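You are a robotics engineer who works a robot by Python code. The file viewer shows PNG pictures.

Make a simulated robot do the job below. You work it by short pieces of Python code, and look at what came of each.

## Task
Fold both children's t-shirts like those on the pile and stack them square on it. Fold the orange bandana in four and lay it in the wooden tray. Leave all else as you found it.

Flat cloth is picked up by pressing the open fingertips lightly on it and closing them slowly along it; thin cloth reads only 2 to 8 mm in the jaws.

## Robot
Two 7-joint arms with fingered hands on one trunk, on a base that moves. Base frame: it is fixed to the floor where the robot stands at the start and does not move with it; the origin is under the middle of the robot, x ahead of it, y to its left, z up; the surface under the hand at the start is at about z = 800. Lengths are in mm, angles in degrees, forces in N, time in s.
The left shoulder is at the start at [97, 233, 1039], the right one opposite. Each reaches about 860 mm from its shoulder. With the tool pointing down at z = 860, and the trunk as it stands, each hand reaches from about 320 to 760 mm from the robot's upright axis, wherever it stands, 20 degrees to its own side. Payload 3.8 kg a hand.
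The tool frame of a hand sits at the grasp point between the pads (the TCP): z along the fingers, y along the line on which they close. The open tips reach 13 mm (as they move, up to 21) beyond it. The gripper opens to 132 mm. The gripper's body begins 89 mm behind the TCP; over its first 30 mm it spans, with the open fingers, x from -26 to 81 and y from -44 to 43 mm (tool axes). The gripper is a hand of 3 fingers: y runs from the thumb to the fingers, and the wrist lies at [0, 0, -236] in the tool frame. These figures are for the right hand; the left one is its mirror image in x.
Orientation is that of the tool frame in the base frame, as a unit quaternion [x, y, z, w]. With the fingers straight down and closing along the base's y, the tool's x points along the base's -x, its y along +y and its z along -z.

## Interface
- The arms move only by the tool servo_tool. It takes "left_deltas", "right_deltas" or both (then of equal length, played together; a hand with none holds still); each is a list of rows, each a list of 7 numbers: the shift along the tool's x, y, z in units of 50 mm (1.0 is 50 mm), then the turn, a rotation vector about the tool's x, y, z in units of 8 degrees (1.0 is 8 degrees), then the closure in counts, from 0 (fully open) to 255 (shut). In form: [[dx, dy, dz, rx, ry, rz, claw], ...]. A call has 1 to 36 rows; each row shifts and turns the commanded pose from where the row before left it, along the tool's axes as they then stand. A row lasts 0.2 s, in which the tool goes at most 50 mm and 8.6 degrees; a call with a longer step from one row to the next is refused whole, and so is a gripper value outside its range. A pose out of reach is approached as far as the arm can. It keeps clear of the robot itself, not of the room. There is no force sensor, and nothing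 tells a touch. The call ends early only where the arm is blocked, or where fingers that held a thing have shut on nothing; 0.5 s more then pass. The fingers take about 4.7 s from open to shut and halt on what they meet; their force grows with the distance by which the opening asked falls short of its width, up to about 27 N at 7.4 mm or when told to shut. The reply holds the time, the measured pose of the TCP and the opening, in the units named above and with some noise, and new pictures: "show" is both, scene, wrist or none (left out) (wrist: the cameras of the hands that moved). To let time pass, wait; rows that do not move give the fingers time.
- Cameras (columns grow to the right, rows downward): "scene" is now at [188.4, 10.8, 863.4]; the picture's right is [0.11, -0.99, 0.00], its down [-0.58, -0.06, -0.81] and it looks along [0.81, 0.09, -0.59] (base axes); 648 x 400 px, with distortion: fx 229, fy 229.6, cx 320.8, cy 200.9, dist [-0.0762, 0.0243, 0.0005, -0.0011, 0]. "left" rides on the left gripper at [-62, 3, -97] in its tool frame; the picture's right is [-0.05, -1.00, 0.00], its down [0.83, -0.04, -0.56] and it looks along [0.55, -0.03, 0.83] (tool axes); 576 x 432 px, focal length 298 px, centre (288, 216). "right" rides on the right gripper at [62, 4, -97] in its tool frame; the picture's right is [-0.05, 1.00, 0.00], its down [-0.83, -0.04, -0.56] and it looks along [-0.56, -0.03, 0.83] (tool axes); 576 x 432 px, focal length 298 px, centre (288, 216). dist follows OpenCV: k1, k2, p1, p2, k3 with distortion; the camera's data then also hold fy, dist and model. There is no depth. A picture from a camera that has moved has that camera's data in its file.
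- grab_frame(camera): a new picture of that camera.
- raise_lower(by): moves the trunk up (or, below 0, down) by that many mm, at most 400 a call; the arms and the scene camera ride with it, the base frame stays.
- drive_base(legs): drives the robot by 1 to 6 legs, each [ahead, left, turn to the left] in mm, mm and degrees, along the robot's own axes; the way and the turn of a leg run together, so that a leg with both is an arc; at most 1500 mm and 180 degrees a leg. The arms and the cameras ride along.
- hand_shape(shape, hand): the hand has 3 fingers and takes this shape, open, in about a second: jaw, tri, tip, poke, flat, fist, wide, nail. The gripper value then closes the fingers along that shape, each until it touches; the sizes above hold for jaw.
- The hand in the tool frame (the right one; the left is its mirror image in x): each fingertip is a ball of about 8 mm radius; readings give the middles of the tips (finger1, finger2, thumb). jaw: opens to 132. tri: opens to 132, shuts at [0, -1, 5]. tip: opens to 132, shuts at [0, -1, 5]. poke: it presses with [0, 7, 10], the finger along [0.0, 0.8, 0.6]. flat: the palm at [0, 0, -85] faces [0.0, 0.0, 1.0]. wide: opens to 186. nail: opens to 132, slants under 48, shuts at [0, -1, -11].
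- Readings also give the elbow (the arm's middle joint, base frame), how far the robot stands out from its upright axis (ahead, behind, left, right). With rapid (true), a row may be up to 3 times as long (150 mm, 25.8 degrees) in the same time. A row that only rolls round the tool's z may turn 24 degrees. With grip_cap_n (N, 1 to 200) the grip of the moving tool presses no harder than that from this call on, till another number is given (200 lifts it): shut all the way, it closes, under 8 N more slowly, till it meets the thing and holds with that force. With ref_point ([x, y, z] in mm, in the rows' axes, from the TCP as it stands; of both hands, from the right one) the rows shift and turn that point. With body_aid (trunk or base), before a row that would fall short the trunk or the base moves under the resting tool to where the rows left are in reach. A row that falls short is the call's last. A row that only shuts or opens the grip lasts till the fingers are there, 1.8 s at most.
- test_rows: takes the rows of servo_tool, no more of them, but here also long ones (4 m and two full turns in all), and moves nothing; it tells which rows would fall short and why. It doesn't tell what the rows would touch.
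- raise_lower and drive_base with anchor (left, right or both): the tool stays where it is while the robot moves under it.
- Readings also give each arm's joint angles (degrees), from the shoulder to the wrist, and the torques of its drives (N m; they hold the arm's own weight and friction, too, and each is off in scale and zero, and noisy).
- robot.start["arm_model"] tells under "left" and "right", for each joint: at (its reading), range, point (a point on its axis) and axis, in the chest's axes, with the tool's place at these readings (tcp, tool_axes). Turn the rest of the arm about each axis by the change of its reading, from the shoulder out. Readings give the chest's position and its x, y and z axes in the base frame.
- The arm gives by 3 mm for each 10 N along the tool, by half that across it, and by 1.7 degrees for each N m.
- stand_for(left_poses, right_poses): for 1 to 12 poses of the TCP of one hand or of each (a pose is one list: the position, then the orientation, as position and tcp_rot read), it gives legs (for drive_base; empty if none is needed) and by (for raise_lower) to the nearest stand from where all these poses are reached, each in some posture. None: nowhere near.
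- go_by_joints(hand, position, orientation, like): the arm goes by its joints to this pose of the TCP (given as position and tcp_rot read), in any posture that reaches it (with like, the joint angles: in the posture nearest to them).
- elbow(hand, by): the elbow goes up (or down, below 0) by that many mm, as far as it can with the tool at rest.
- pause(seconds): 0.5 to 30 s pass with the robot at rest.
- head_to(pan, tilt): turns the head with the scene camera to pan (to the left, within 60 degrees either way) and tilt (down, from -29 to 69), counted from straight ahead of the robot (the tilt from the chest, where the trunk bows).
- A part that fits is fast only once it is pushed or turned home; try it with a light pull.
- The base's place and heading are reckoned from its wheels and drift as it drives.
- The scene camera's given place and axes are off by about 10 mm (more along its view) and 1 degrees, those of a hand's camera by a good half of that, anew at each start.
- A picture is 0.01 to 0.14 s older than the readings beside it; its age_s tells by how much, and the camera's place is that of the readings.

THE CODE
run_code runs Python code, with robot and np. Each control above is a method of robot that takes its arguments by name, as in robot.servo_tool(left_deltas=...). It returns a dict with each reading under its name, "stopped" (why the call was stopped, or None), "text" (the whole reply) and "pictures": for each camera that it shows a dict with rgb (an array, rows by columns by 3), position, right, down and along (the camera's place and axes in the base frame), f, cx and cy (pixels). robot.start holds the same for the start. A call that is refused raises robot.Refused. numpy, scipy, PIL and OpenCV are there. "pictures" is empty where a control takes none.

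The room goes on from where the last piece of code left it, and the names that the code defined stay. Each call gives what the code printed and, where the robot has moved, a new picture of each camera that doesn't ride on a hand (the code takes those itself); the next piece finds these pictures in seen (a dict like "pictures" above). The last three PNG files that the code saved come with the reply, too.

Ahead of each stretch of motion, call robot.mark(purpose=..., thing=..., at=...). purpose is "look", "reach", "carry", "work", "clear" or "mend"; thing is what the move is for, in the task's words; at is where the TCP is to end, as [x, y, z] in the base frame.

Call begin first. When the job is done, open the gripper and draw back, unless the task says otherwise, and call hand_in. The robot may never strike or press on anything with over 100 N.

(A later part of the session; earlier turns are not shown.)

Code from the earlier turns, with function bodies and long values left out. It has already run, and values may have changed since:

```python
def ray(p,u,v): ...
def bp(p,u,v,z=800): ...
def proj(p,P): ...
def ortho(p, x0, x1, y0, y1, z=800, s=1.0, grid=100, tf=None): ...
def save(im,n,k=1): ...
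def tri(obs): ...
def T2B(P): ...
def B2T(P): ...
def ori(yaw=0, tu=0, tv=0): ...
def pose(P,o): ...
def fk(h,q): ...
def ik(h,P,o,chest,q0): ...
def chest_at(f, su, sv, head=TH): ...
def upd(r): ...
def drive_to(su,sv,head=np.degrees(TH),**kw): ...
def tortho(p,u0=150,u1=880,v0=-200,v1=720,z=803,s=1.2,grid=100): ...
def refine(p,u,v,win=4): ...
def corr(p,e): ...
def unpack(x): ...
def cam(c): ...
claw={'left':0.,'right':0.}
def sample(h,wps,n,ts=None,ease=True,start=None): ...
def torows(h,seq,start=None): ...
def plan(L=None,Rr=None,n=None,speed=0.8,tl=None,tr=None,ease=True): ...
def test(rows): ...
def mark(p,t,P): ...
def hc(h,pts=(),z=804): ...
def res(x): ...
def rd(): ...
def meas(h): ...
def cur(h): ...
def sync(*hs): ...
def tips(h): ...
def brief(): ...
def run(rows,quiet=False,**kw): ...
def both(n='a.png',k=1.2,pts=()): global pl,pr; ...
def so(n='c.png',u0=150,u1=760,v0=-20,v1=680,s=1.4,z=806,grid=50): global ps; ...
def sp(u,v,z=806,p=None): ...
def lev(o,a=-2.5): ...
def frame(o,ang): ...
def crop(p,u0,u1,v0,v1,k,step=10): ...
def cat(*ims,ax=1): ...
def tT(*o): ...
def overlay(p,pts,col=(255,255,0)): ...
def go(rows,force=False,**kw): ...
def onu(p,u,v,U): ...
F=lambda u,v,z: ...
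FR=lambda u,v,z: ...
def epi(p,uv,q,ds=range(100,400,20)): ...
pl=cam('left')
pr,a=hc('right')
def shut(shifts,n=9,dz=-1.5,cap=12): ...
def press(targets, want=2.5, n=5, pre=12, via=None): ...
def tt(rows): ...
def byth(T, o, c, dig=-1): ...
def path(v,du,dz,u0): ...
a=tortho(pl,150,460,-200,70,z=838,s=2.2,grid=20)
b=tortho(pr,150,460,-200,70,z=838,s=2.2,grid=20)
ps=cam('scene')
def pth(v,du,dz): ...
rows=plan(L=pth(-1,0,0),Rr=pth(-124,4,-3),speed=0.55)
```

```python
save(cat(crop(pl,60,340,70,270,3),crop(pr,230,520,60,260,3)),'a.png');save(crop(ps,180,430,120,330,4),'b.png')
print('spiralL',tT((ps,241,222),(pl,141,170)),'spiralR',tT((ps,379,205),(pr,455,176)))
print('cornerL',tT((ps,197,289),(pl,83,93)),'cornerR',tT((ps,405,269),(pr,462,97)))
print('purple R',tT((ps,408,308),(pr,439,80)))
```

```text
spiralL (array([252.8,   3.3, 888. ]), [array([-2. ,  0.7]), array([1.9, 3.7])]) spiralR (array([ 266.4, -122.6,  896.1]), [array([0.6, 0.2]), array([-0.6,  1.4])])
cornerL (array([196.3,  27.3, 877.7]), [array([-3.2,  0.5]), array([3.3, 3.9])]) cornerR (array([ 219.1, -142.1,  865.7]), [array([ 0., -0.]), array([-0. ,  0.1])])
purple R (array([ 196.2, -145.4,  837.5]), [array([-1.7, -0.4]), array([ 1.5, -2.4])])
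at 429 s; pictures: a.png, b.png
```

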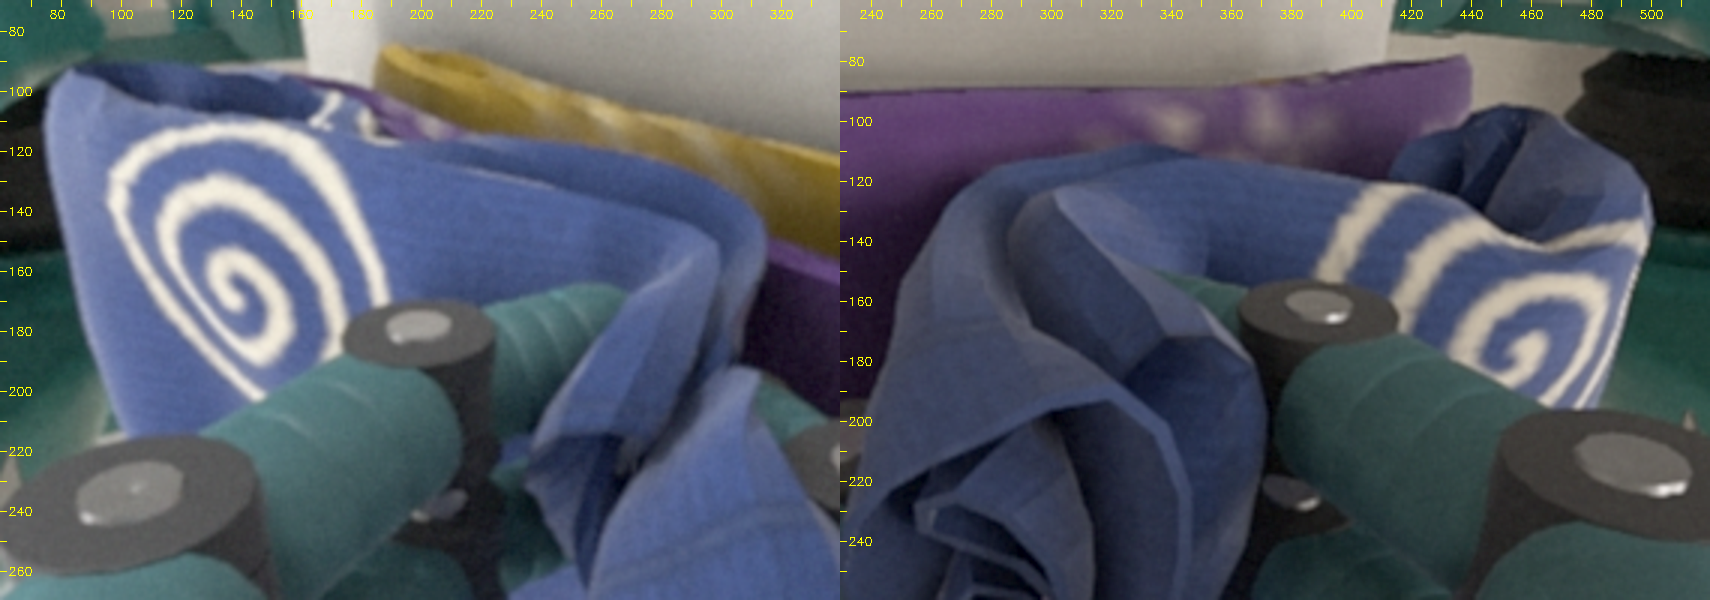

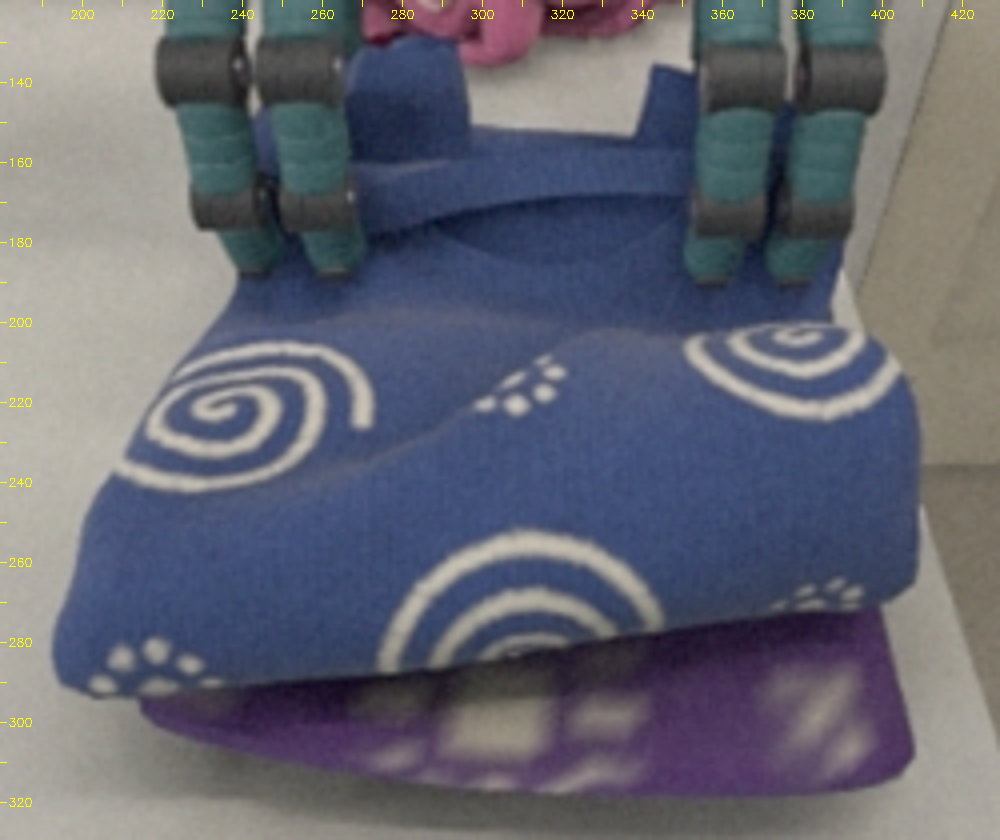

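```python
mark('clear','blue t-shirt',[415,2,890])
def pth(v,du,dz):
    return [([322+du,v,882+dz],ori(90,0,35),195),([365+du,v,882+dz],ori(90,0,32),195),([412+du,v,880+dz],ori(90,0,22),205),([425+du,v,915+dz],ori(90,0,12),205)]
rows=plan(L=pth(1,0,2),Rr=pth(-122,4,-1),n=15,tl=[0.3,0.55,0.82,1],tr=[0.3,0.55,0.82,1],ease=False)
go(rows)
both('w.png');so(u0=130,u1=480,v0=-220,v1=100,s=2.4,z=865,grid=20)
```

```text
STOP stopped in row 13 (left hand): the held thing left the tool; the commanded pose is now the measured one
left [415.1   0.7 887.4] off [0. 0. 0.] 0.0 gap 25.5 q [ 96.  28. -98.  57. -60.  85.  43.]
right [ 419.3 -121.6  884.5] off [0. 0. 0.] 0.0 gap 28.2 q [ 94.  23. -93.  51. -63.  88.  42.]
base [-70. -65.] -21.4 stopped stopped in row 13 (left hand): the held thing left the tool; the commanded pose is now the measured one t 431.8
at 432 s; pictures: scene, w.png, c.png
```

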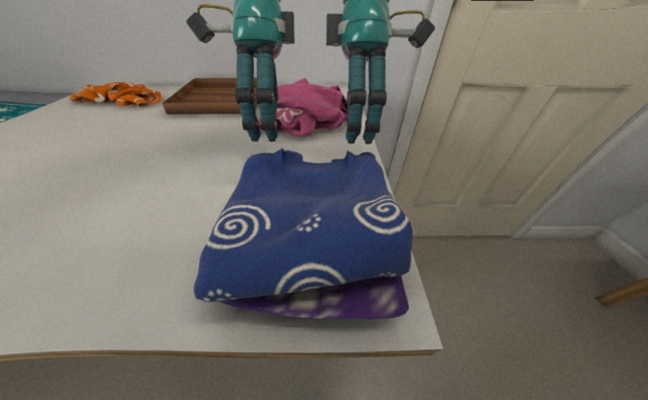

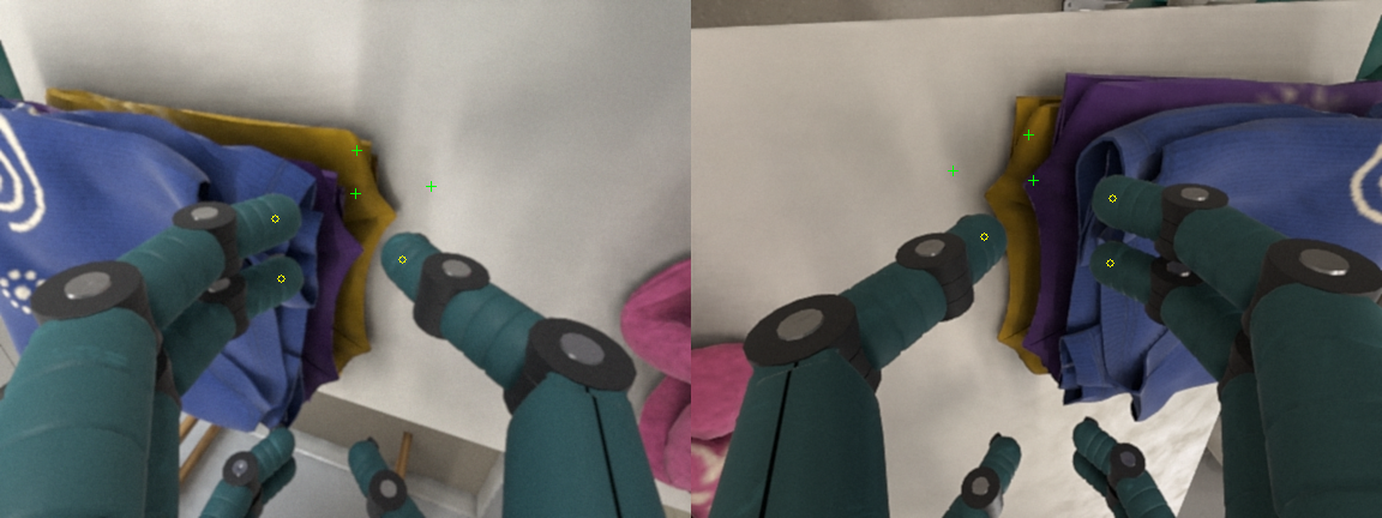

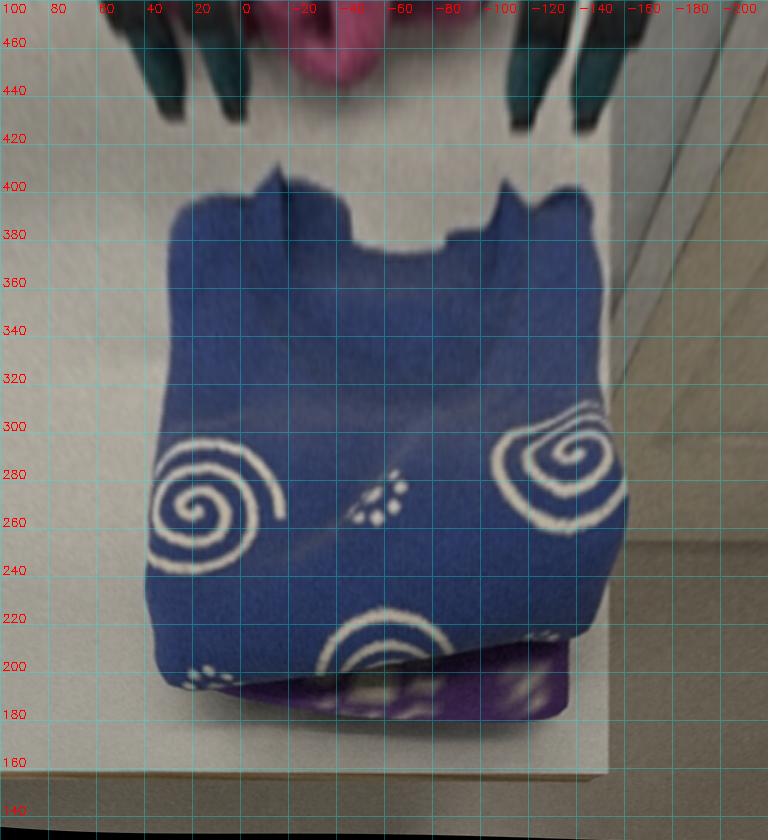

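```python
claw['left']=claw['right']=205
mark('work','blue t-shirt',[246,0,872])
def pth(v,du,dz):
    return [([400+du,v,915+dz],ori(90,0,14),195),([300+du,v,928+dz],ori(90,0,3),180),([246+du,v,912+dz],lev(ori(90),-2),180),([244+du,v,870+dz],lev(ori(90),-2),180)]
rows=plan(L=pth(-2,-4,2),Rr=pth(-120,10,-1),speed=0.9)
go(rows)
both('w.png')
```

```text
left [240.1  -2.6 874.1] off [ 0.1 -0.6  2.1] 0.3 gap 37.8 q [ 105.   42. -107.  122.  -90.   57.   98.]
right [ 253.9 -119.5  871.4] off [-0.1  0.5  2.4] 0.4 gap 39.6 q [ 101.   40. -101.  117.  -91.   62.   96.]
base [-70. -65.] -21.4 stopped None t 434.2
at 434 s; pictures: scene, w.png
```

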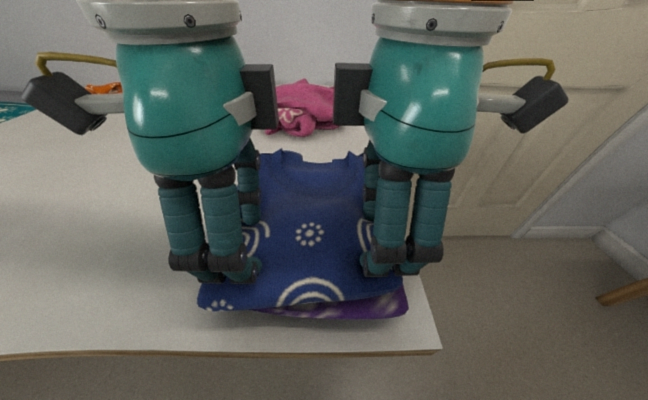

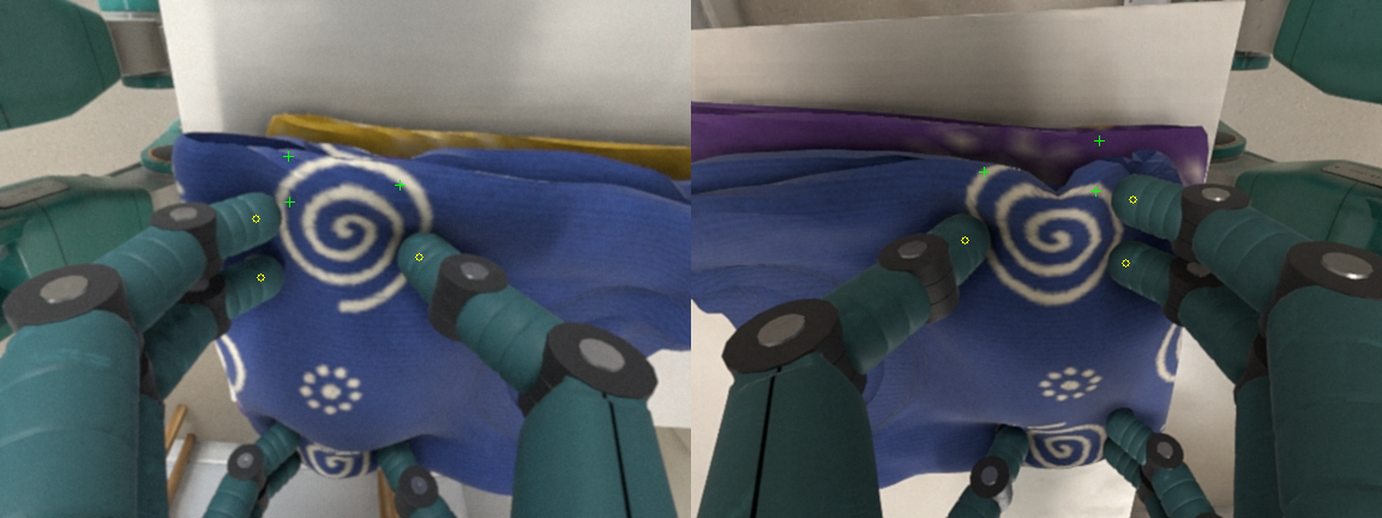

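```python
mark('reach','pink t-shirt',[585,50,985])
L=[([242,0,915],None,180),([400,30,975],ori(50,0,-12),180),([585,50,985],ori(0,0,-30),180)]
Rr=[([256,-122,912],None,180),([400,-135,975],ori(130,0,-12),180),([585,-135,985],ori(180,0,-30),180)]
rows=plan(L=L,Rr=Rr,speed=1.1)
go(rows)
both('w.png');so(u0=130,u1=480,v0=-220,v1=100,s=2.4,z=865,grid=20)
```

```text
left [584.3  50.7 985.4] off [-0.7  0.7  0.4] 0.4 gap 39.0 q [ 106.   43. -102.   76.  -97.   54.  -27.]
right [ 585.4 -135.6  986.6] off [ 0.4 -0.6  1.6] 0.3 gap 39.6 q [105.  35. -97.  70. -98.  58. -26.]
base [-70. -65.] -21.4 stopped None t 438.9
at 439 s; pictures: scene, w.png, c.png
```

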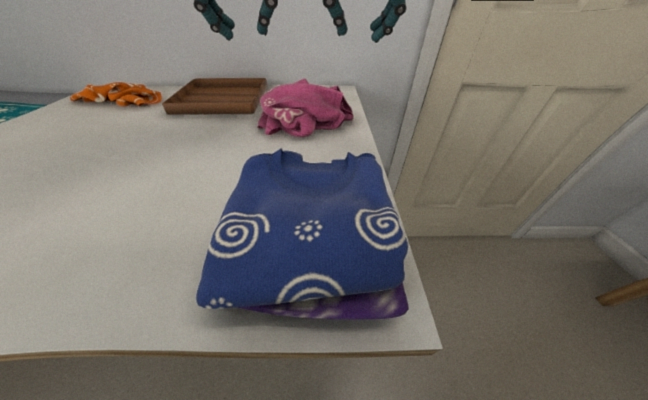

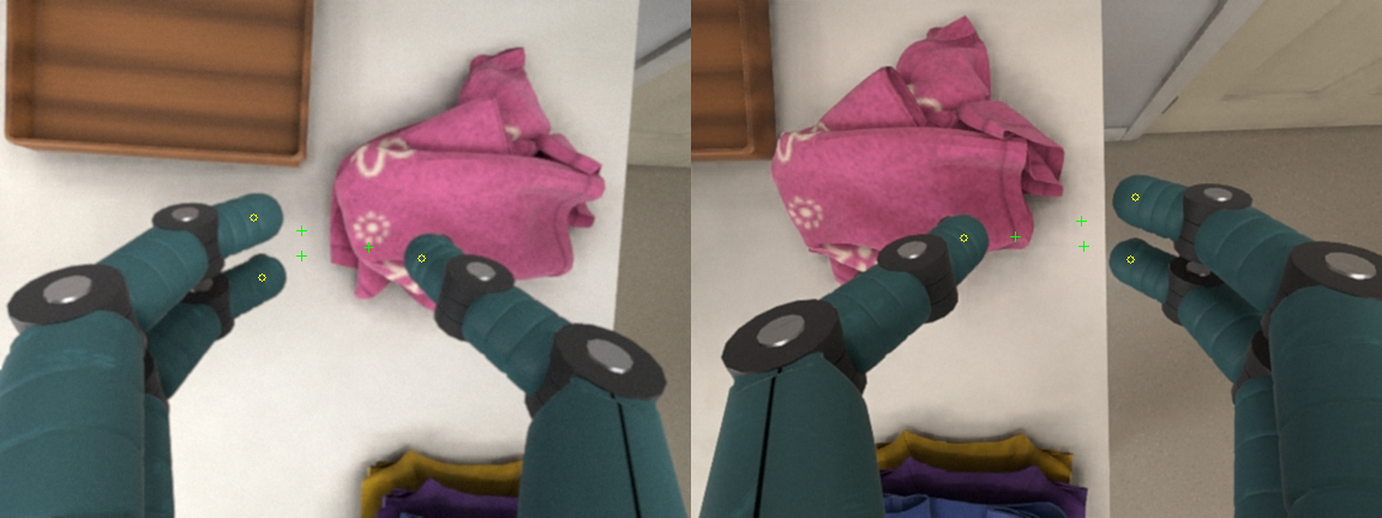

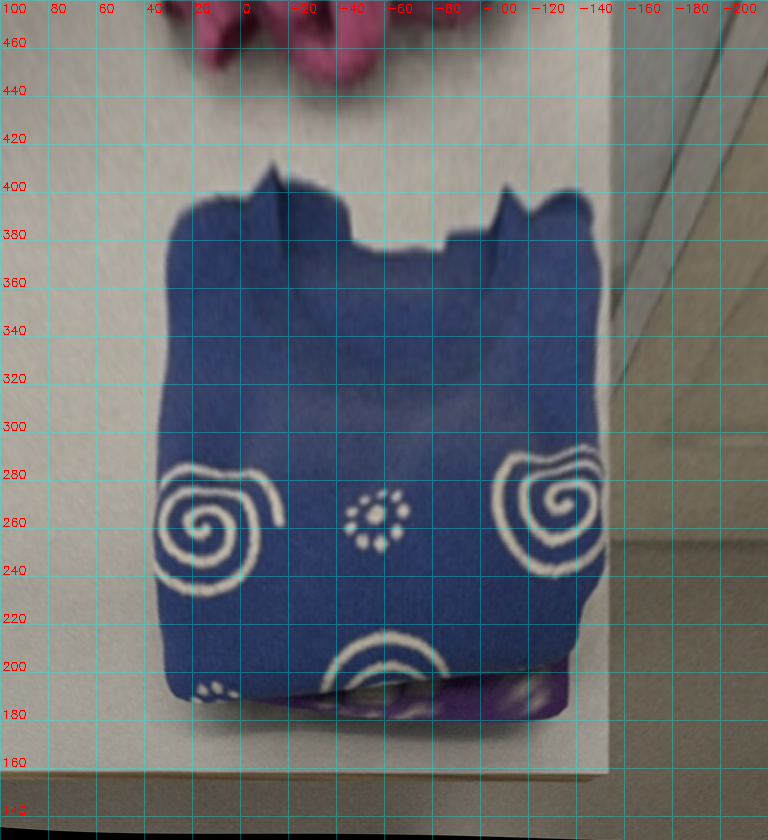

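```python
save(crop(pl,260,520,25,275,5),'a.png');save(crop(pr,55,325,5,250,5),'b.png');save(crop(ps,245,365,68,145,10),'c.png')
```

```text
at 439 s; pictures: a.png, b.png, c.png
```

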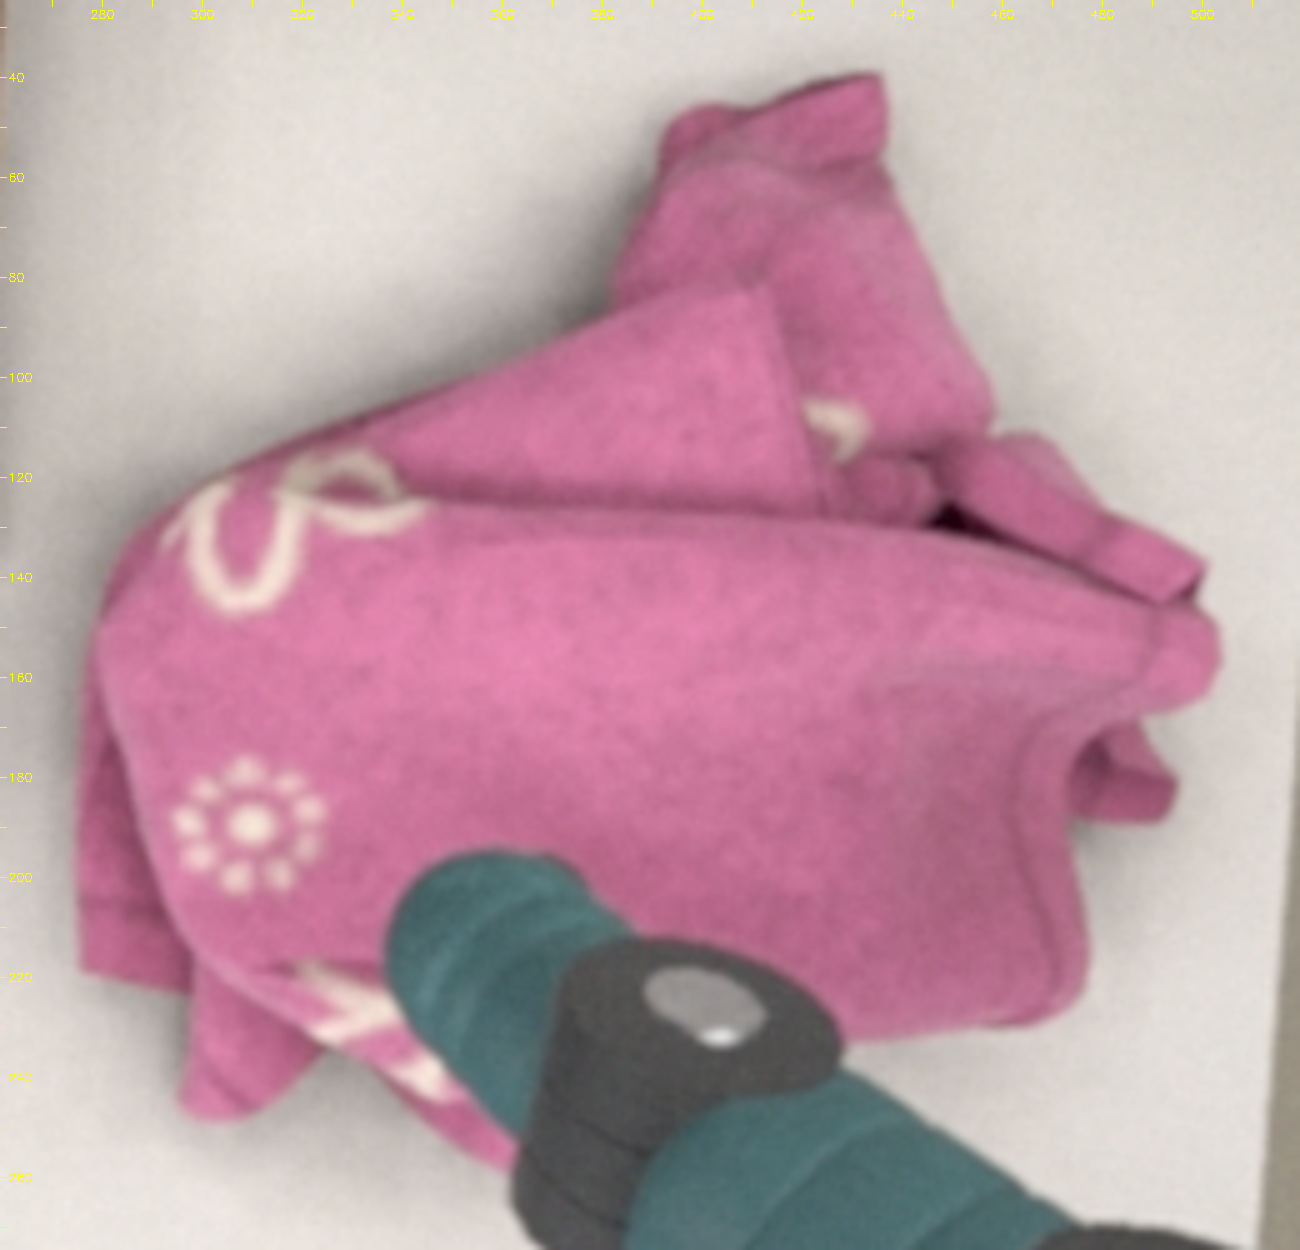

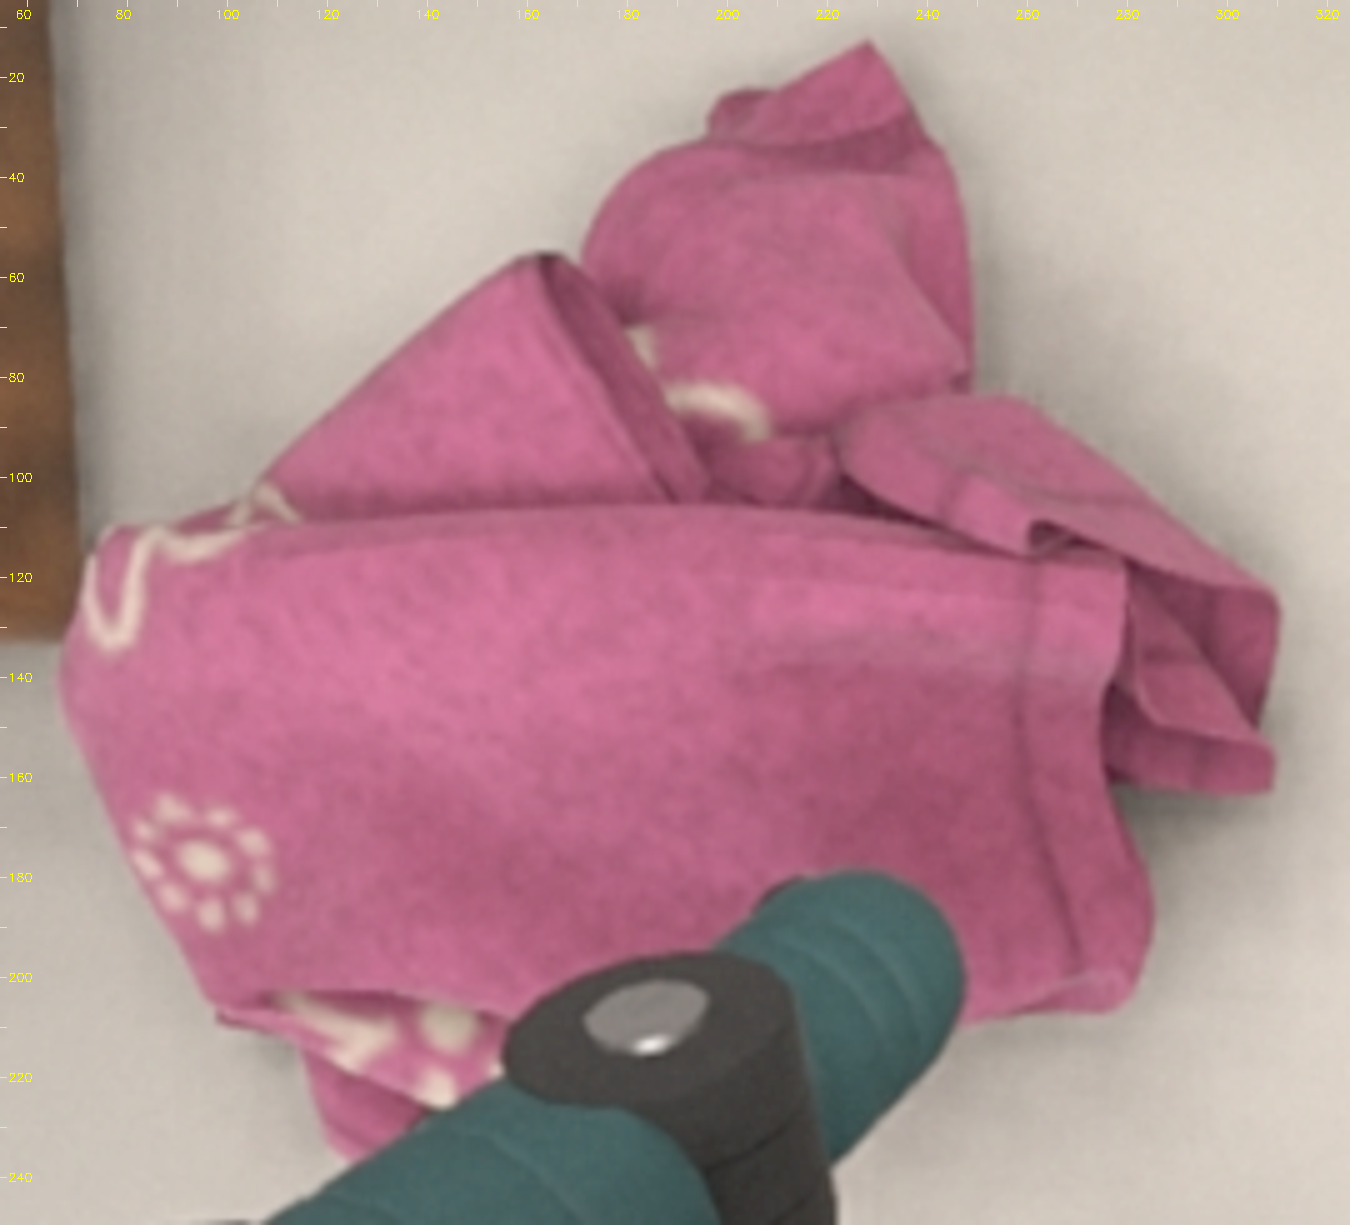

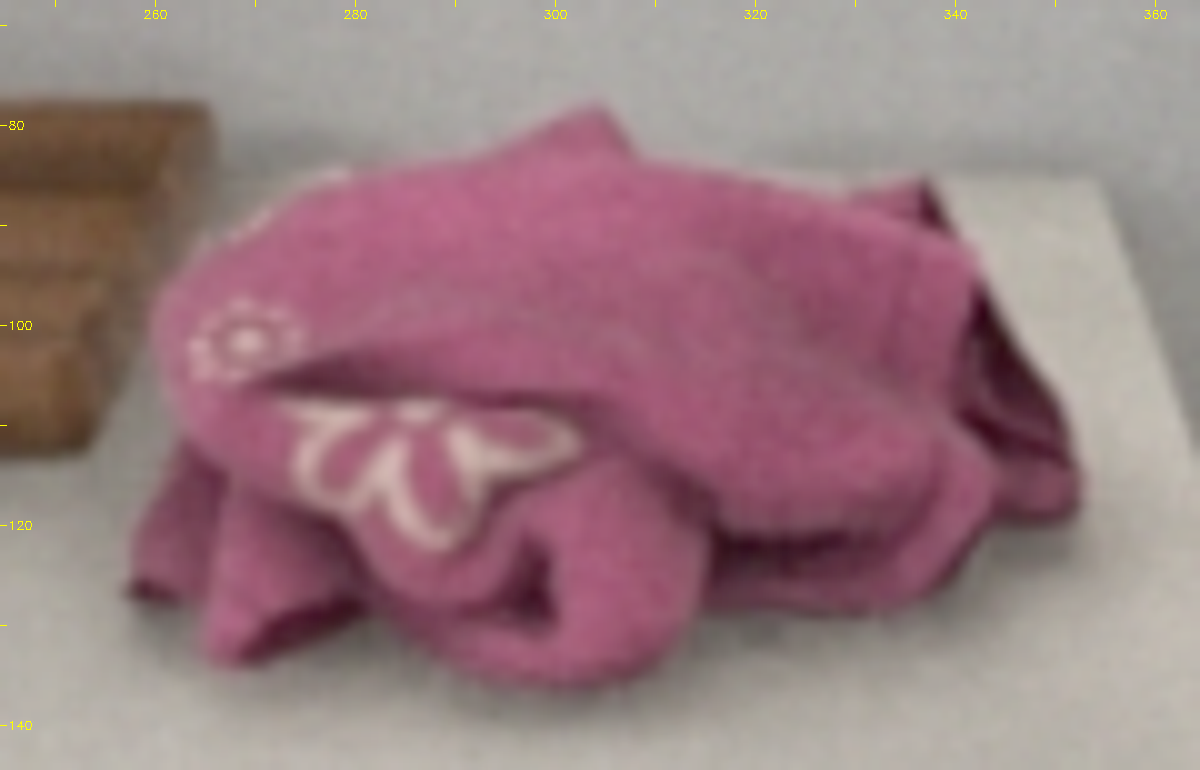

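```python
p1l,p1r,p1s=pl,pr,ps
print('hem ridge',tT((pl,502,150),(pr,280,119),(ps,342,94)))
print('far corner?',tT((pl,495,185),(pr,309,159),(ps,352,117)))
print('near hem',tT((pl,476,220),(pr,283,200),(ps,343,115)))
print('far sleeve',tT((pl,435,40),(pr,229,13)))
mark('reach','pink t-shirt',[625,-165,925])
drive_to(-5,-45);sync()
rows=plan(L=[([560,20,960],ori(40,0,-10),180)],Rr=[([625,-170,915],ori(90,22,-18),170)],speed=1.0)
go(rows)
both('w.png')
```

```text
hem ridge (array([ 643.4, -124.3,  863.7]), [array([-6.3, -4.1]), array([3.1, 6.3]), array([ 0.9, -1.8])])
far corner? (array([ 617.3, -148.4,  823.2]), [array([-7.9, -2.9]), array([3.2, 4.7]), array([ 1.2, -2. ])])
near hem (array([ 582.3, -123. ,  841.4]), [array([-5.3, -1.8]), array([1.9, 2.6]), array([ 1. , -1.3])])
far sleeve (array([740.8, -80.1, 840. ]), [array([ 1.4, -4.1]), array([0.3, 4.5])])
left [560.3  19.8 963.6] off [ 0.3 -0.2  3.6] 0.3 gap 39.0 q [105.  37. -97.  75. -80.  68.   8.]
right [ 625.4 -170.1  918.2] off [ 0.4 -0.1  3.2] 0.4 gap 43.8 q [ 87.  48. -85.  70. -78.  48.  37.]
base [ -6. -49.] -20.7 stopped None t 444.9
at 445 s; pictures: scene, w.png
```

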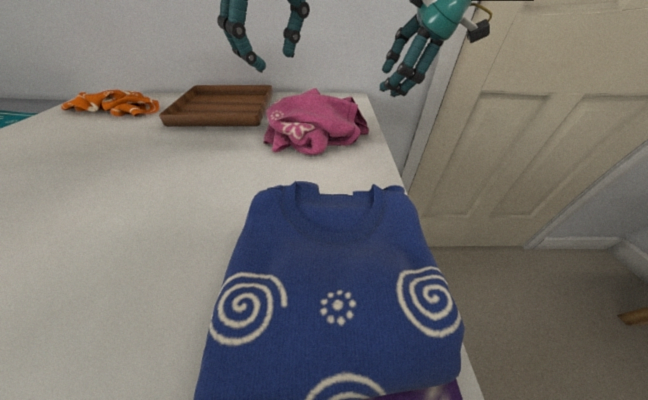

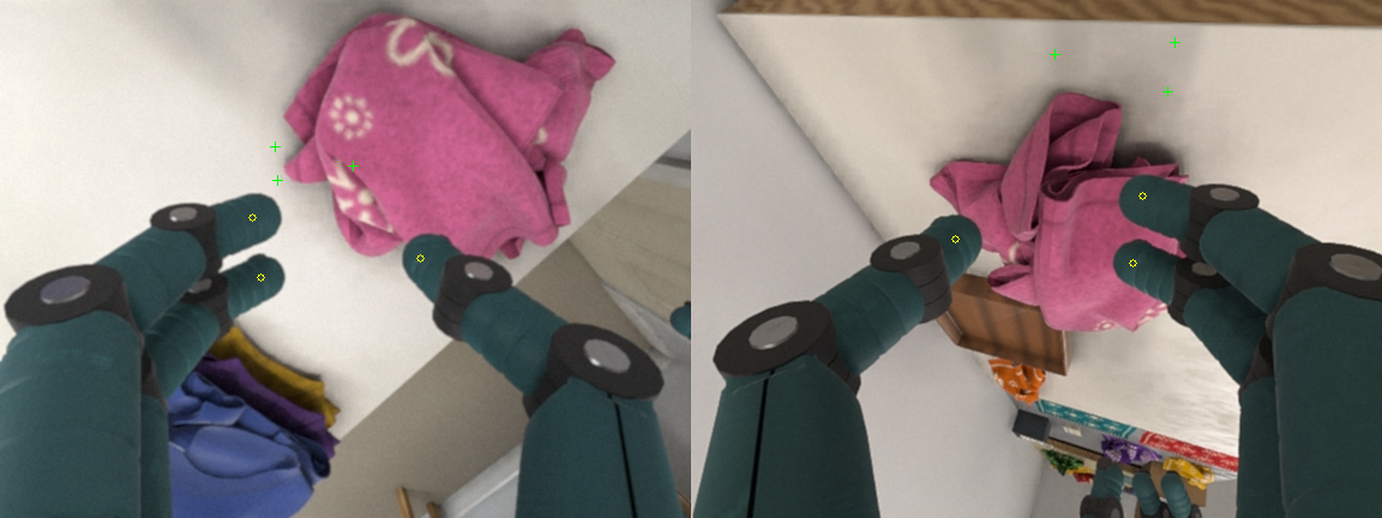

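```python
sync()
ps=cam('scene')
q=dict(pr);save(np.rot90(crop(pr,235,435,65,215,7),2).copy(),'a.png');save(crop(pl,225,525,0,230,5),'b.png');save(crop(ps,255,380,80,165,10),'c.png')
```

```text
at 445 s; pictures: a.png, b.png, c.png
```

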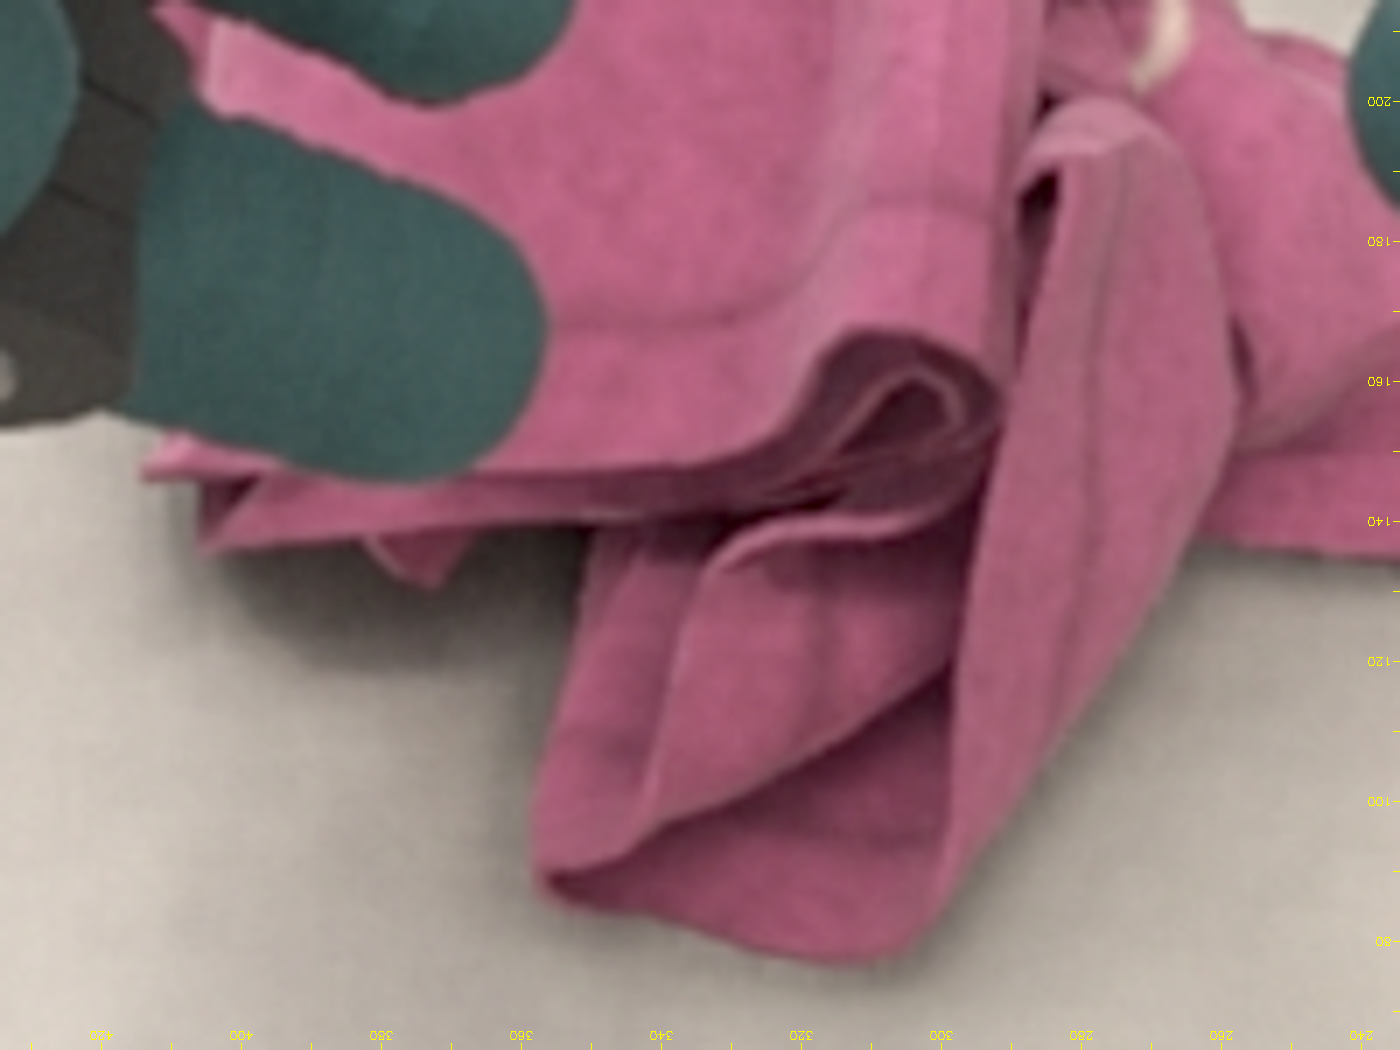

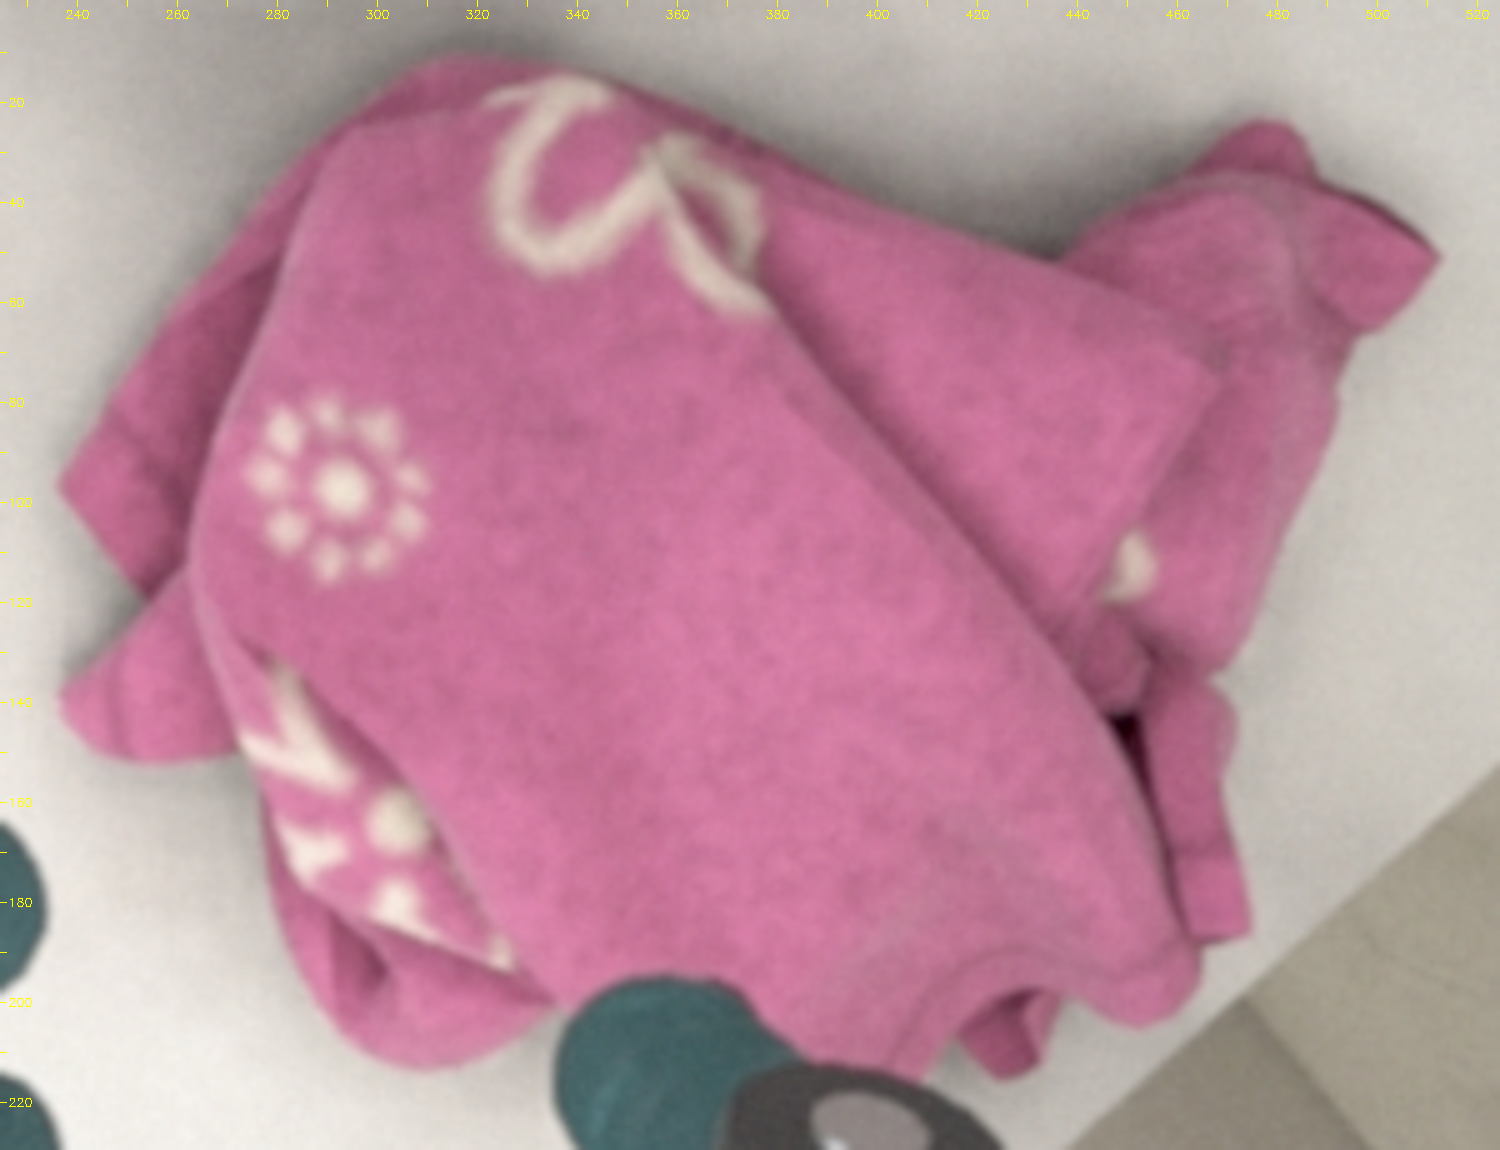

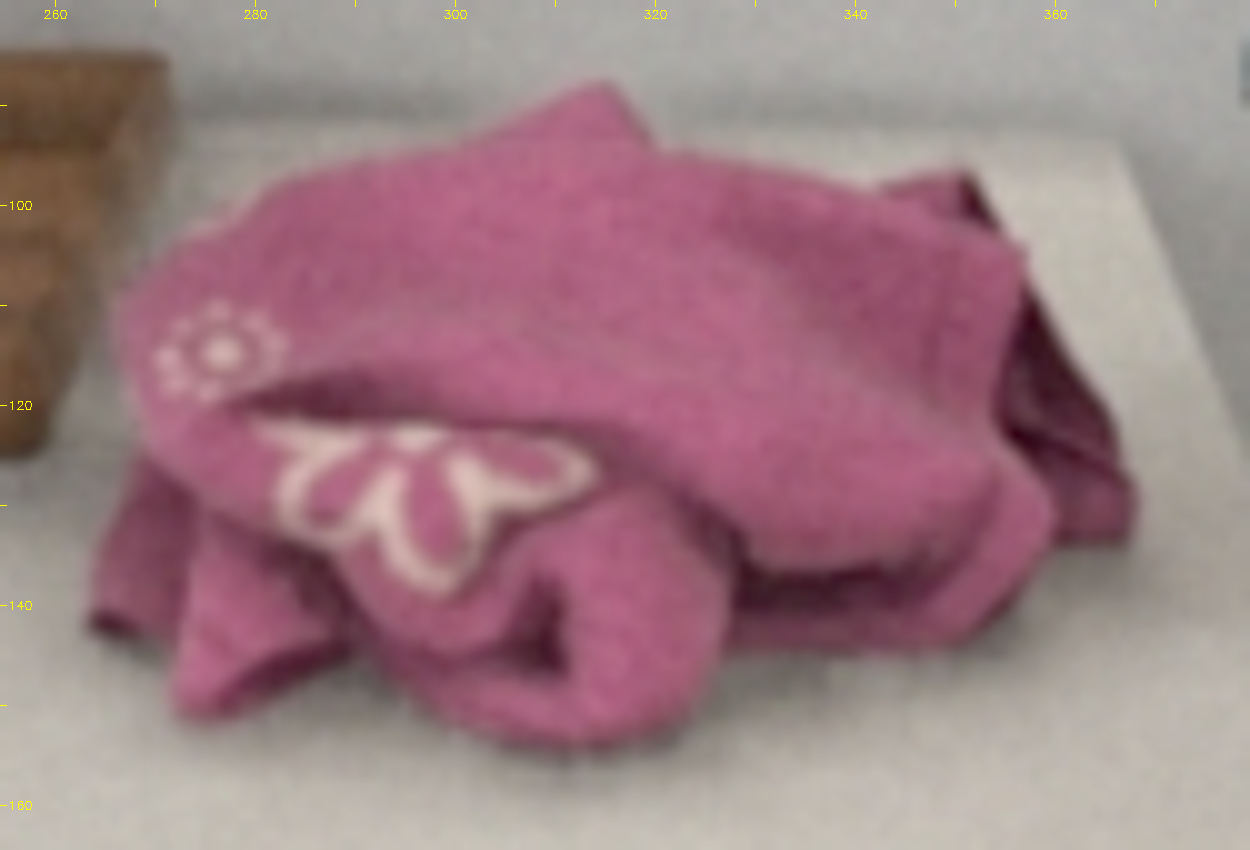

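```python
print('near fold top',tT((pr,413,147),(ps,359,130),(p1r,283,200)))
print('near fold back',tT((pr,405,137),(ps,356,138)))
print('tuck tip',tT((pr,373,131),(ps,349,144)),[sp(373,131,z,pr) for z in (803,810,820)])
print('ridge',tT((pr,305,167),(ps,357,105),(p1r,280,119)))
print('mid hem',tT((pr,340,148),(ps,354,121),(p1r,275,150)))
print('A',tT((pr,357,88),(ps,367,132),(p1r,309,159)))
print('B',tT((pr,342,97),(p1r,305,153)),tT((pr,332,133),(p1r,286,148)))
print('C',tT((pr,303,80),(p1r,310,125)))
print('D',tT((pr,283,191),(p1r,261,111),(ps,351,97)))
print('flower',tT((pl,293,97),(ps,277,115),(p1r,95,177)))
```

```text
near fold top (array([ 583.6, -123.4,  834.4]), [array([-6.3,  7.2]), array([0.6, 1.9]), array([2.7, 1. ])])
near fold back (array([ 586.9, -120.2,  817.8]), [array([-2. ,  2.6]), array([0.7, 0.7])])
tuck tip (array([ 607. , -108. ,  795.5]), [array([ 1.7, -2.3]), array([-0.6, -0.7])]) [array([ 607.6, -112. ,  803. ]), array([ 607.2, -117.8,  810. ]), array([ 606.7, -126.1,  820. ])]
ridge (array([ 646.1, -122.7,  859.6]), [array([-5.9,  1.8]), array([-0.2,  0.5]), array([1.3, 4.2])])
mid hem (array([ 627.8, -117.1,  833.4]), [array([-3.4,  2.8]), array([-0.3,  0.7]), array([2.3, 1.6])])
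A (array([ 622.4, -147.5,  811.8]), [array([-3.1,  4.3]), array([0.2, 0.9]), array([1.6, 0.6])])
B (array([ 629.6, -142.4,  810.2]), [array([0.8, 0. ]), array([ 0. , -0.5])]) (array([ 632.5, -124.7,  825.1]), [array([0.7, 0. ]), array([ 0. , -0.5])])
C (array([ 657.4, -148.1,  804. ]), [array([0.7, 0. ]), array([ 0.1, -0.5])])
D (array([ 654.1, -109.9,  871.8]), [array([0.8, 3. ]), array([ 2.2, -1.8]), array([-0.3,  0.8])])
flower (array([604.2,  32.3, 857.8]), [array([ 1.3, -5.6]), array([ 0.4, -0.7]), array([2.3, 4.6])])
at 445 s; pictures: none, as the robot has not moved
```

```python
o=ori(90,0,-28)
mark('reach','pink t-shirt',[585,-105,830])
L=[byth([545,-85,885],ori(85,0,-25),183,1),byth([560,-105,845],o,183,1),byth([563,-105,815],o,183,1)]
Rr=[([655,-190,915],ori(90,26,-18),170)]
rows=plan(L=L,Rr=Rr,speed=0.8)
go(rows)
print(tips('left').round(1))
both('w.png')
```

```text
left [ 583.6 -105.3  831.7] off [-1.  -0.3 -0.5] 0.2 gap 37.8 q [  98.   11. -108.   61. -104.   51.   83.]
right [ 654.8 -189.6  915. ] off [-0.2  0.4  0. ] 0.2 gap 43.8 q [ 84.  44. -79.  57. -70.  51.  22.]
base [ -6. -49.] -20.7 stopped None t 448.3
[[ 562.1  -93.4  815.1]
 [ 561.6 -117.3  814.5]
 [ 610.1 -105.2  841.3]]
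at 448 s; pictures: scene, w.png
```

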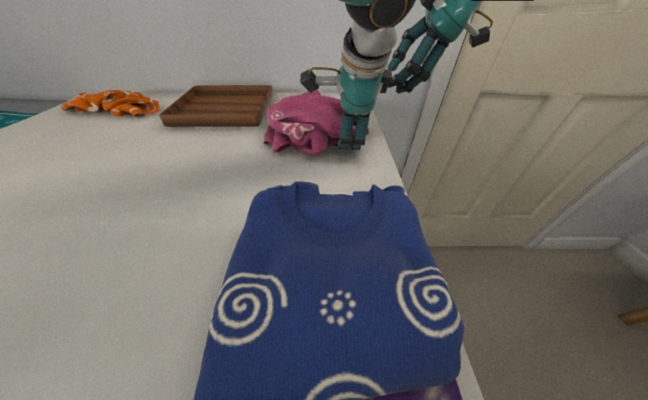

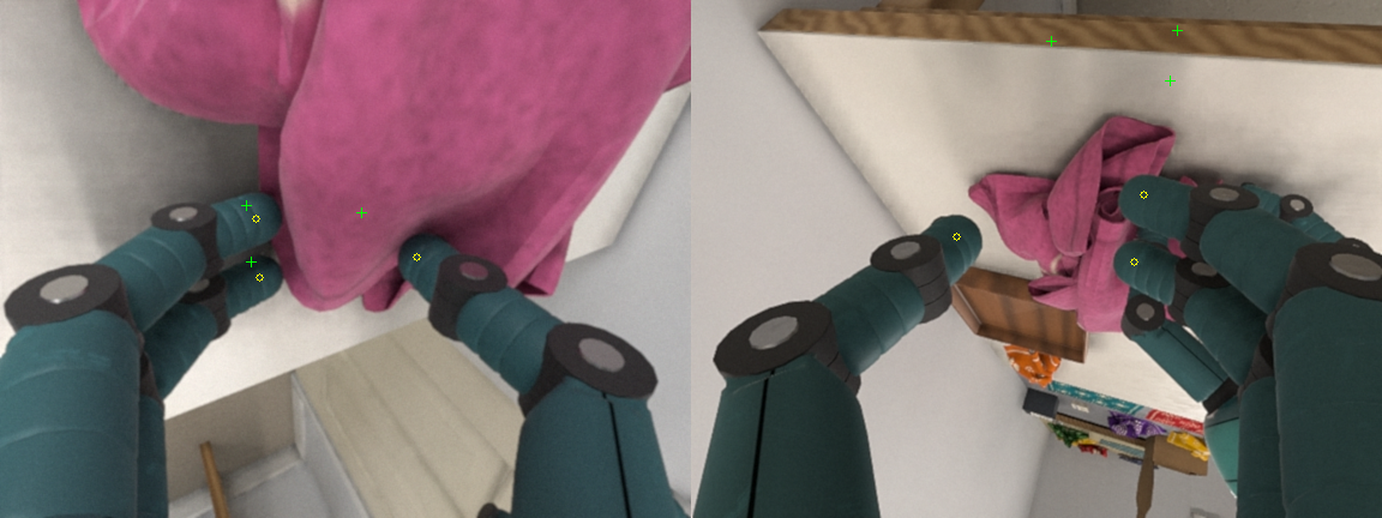

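```python
w=byth([581,-107,814],o,238,1)
go(plan(L=[w,(w[0]+[1,0,0],o,255)],n=8,tl=[0.75,1],ease=False),grip_cap_n=15)
mark('carry','pink t-shirt',[530,-55,945])
go(plan(L=[([585,-103,860],ori(90,0,-24)),([535,-60,945],ori(90,-5,-12))],speed=0.6))
both('w.png')
```

```text
left [ 590.  -107.2  824.8] off [-1.1 -0.2  0.3] 0.2 gap 9.3 q [  97.   10. -108.   57. -104.   51.   81.]
right [ 654.8 -189.6  915. ] off [-0.2  0.4  0. ] 0.2 gap 43.8 q [ 84.  44. -79.  57. -70.  51.  22.]
base [ -6. -49.] -20.7 stopped None t 450.3
left [534.1 -59.8 945. ] off [-0.9  0.2  0. ] 0.2 gap 9.0 q [104.  30. -96.  77. -84.  63.  68.]
right [ 654.8 -189.7  914.8] off [-0.2  0.3 -0.2] 0.2 gap 43.8 q [ 83.  44. -79.  57. -70.  51.  22.]
base [ -6. -49.] -20.7 stopped None t 452.2
at 452 s; pictures: scene, w.png
```

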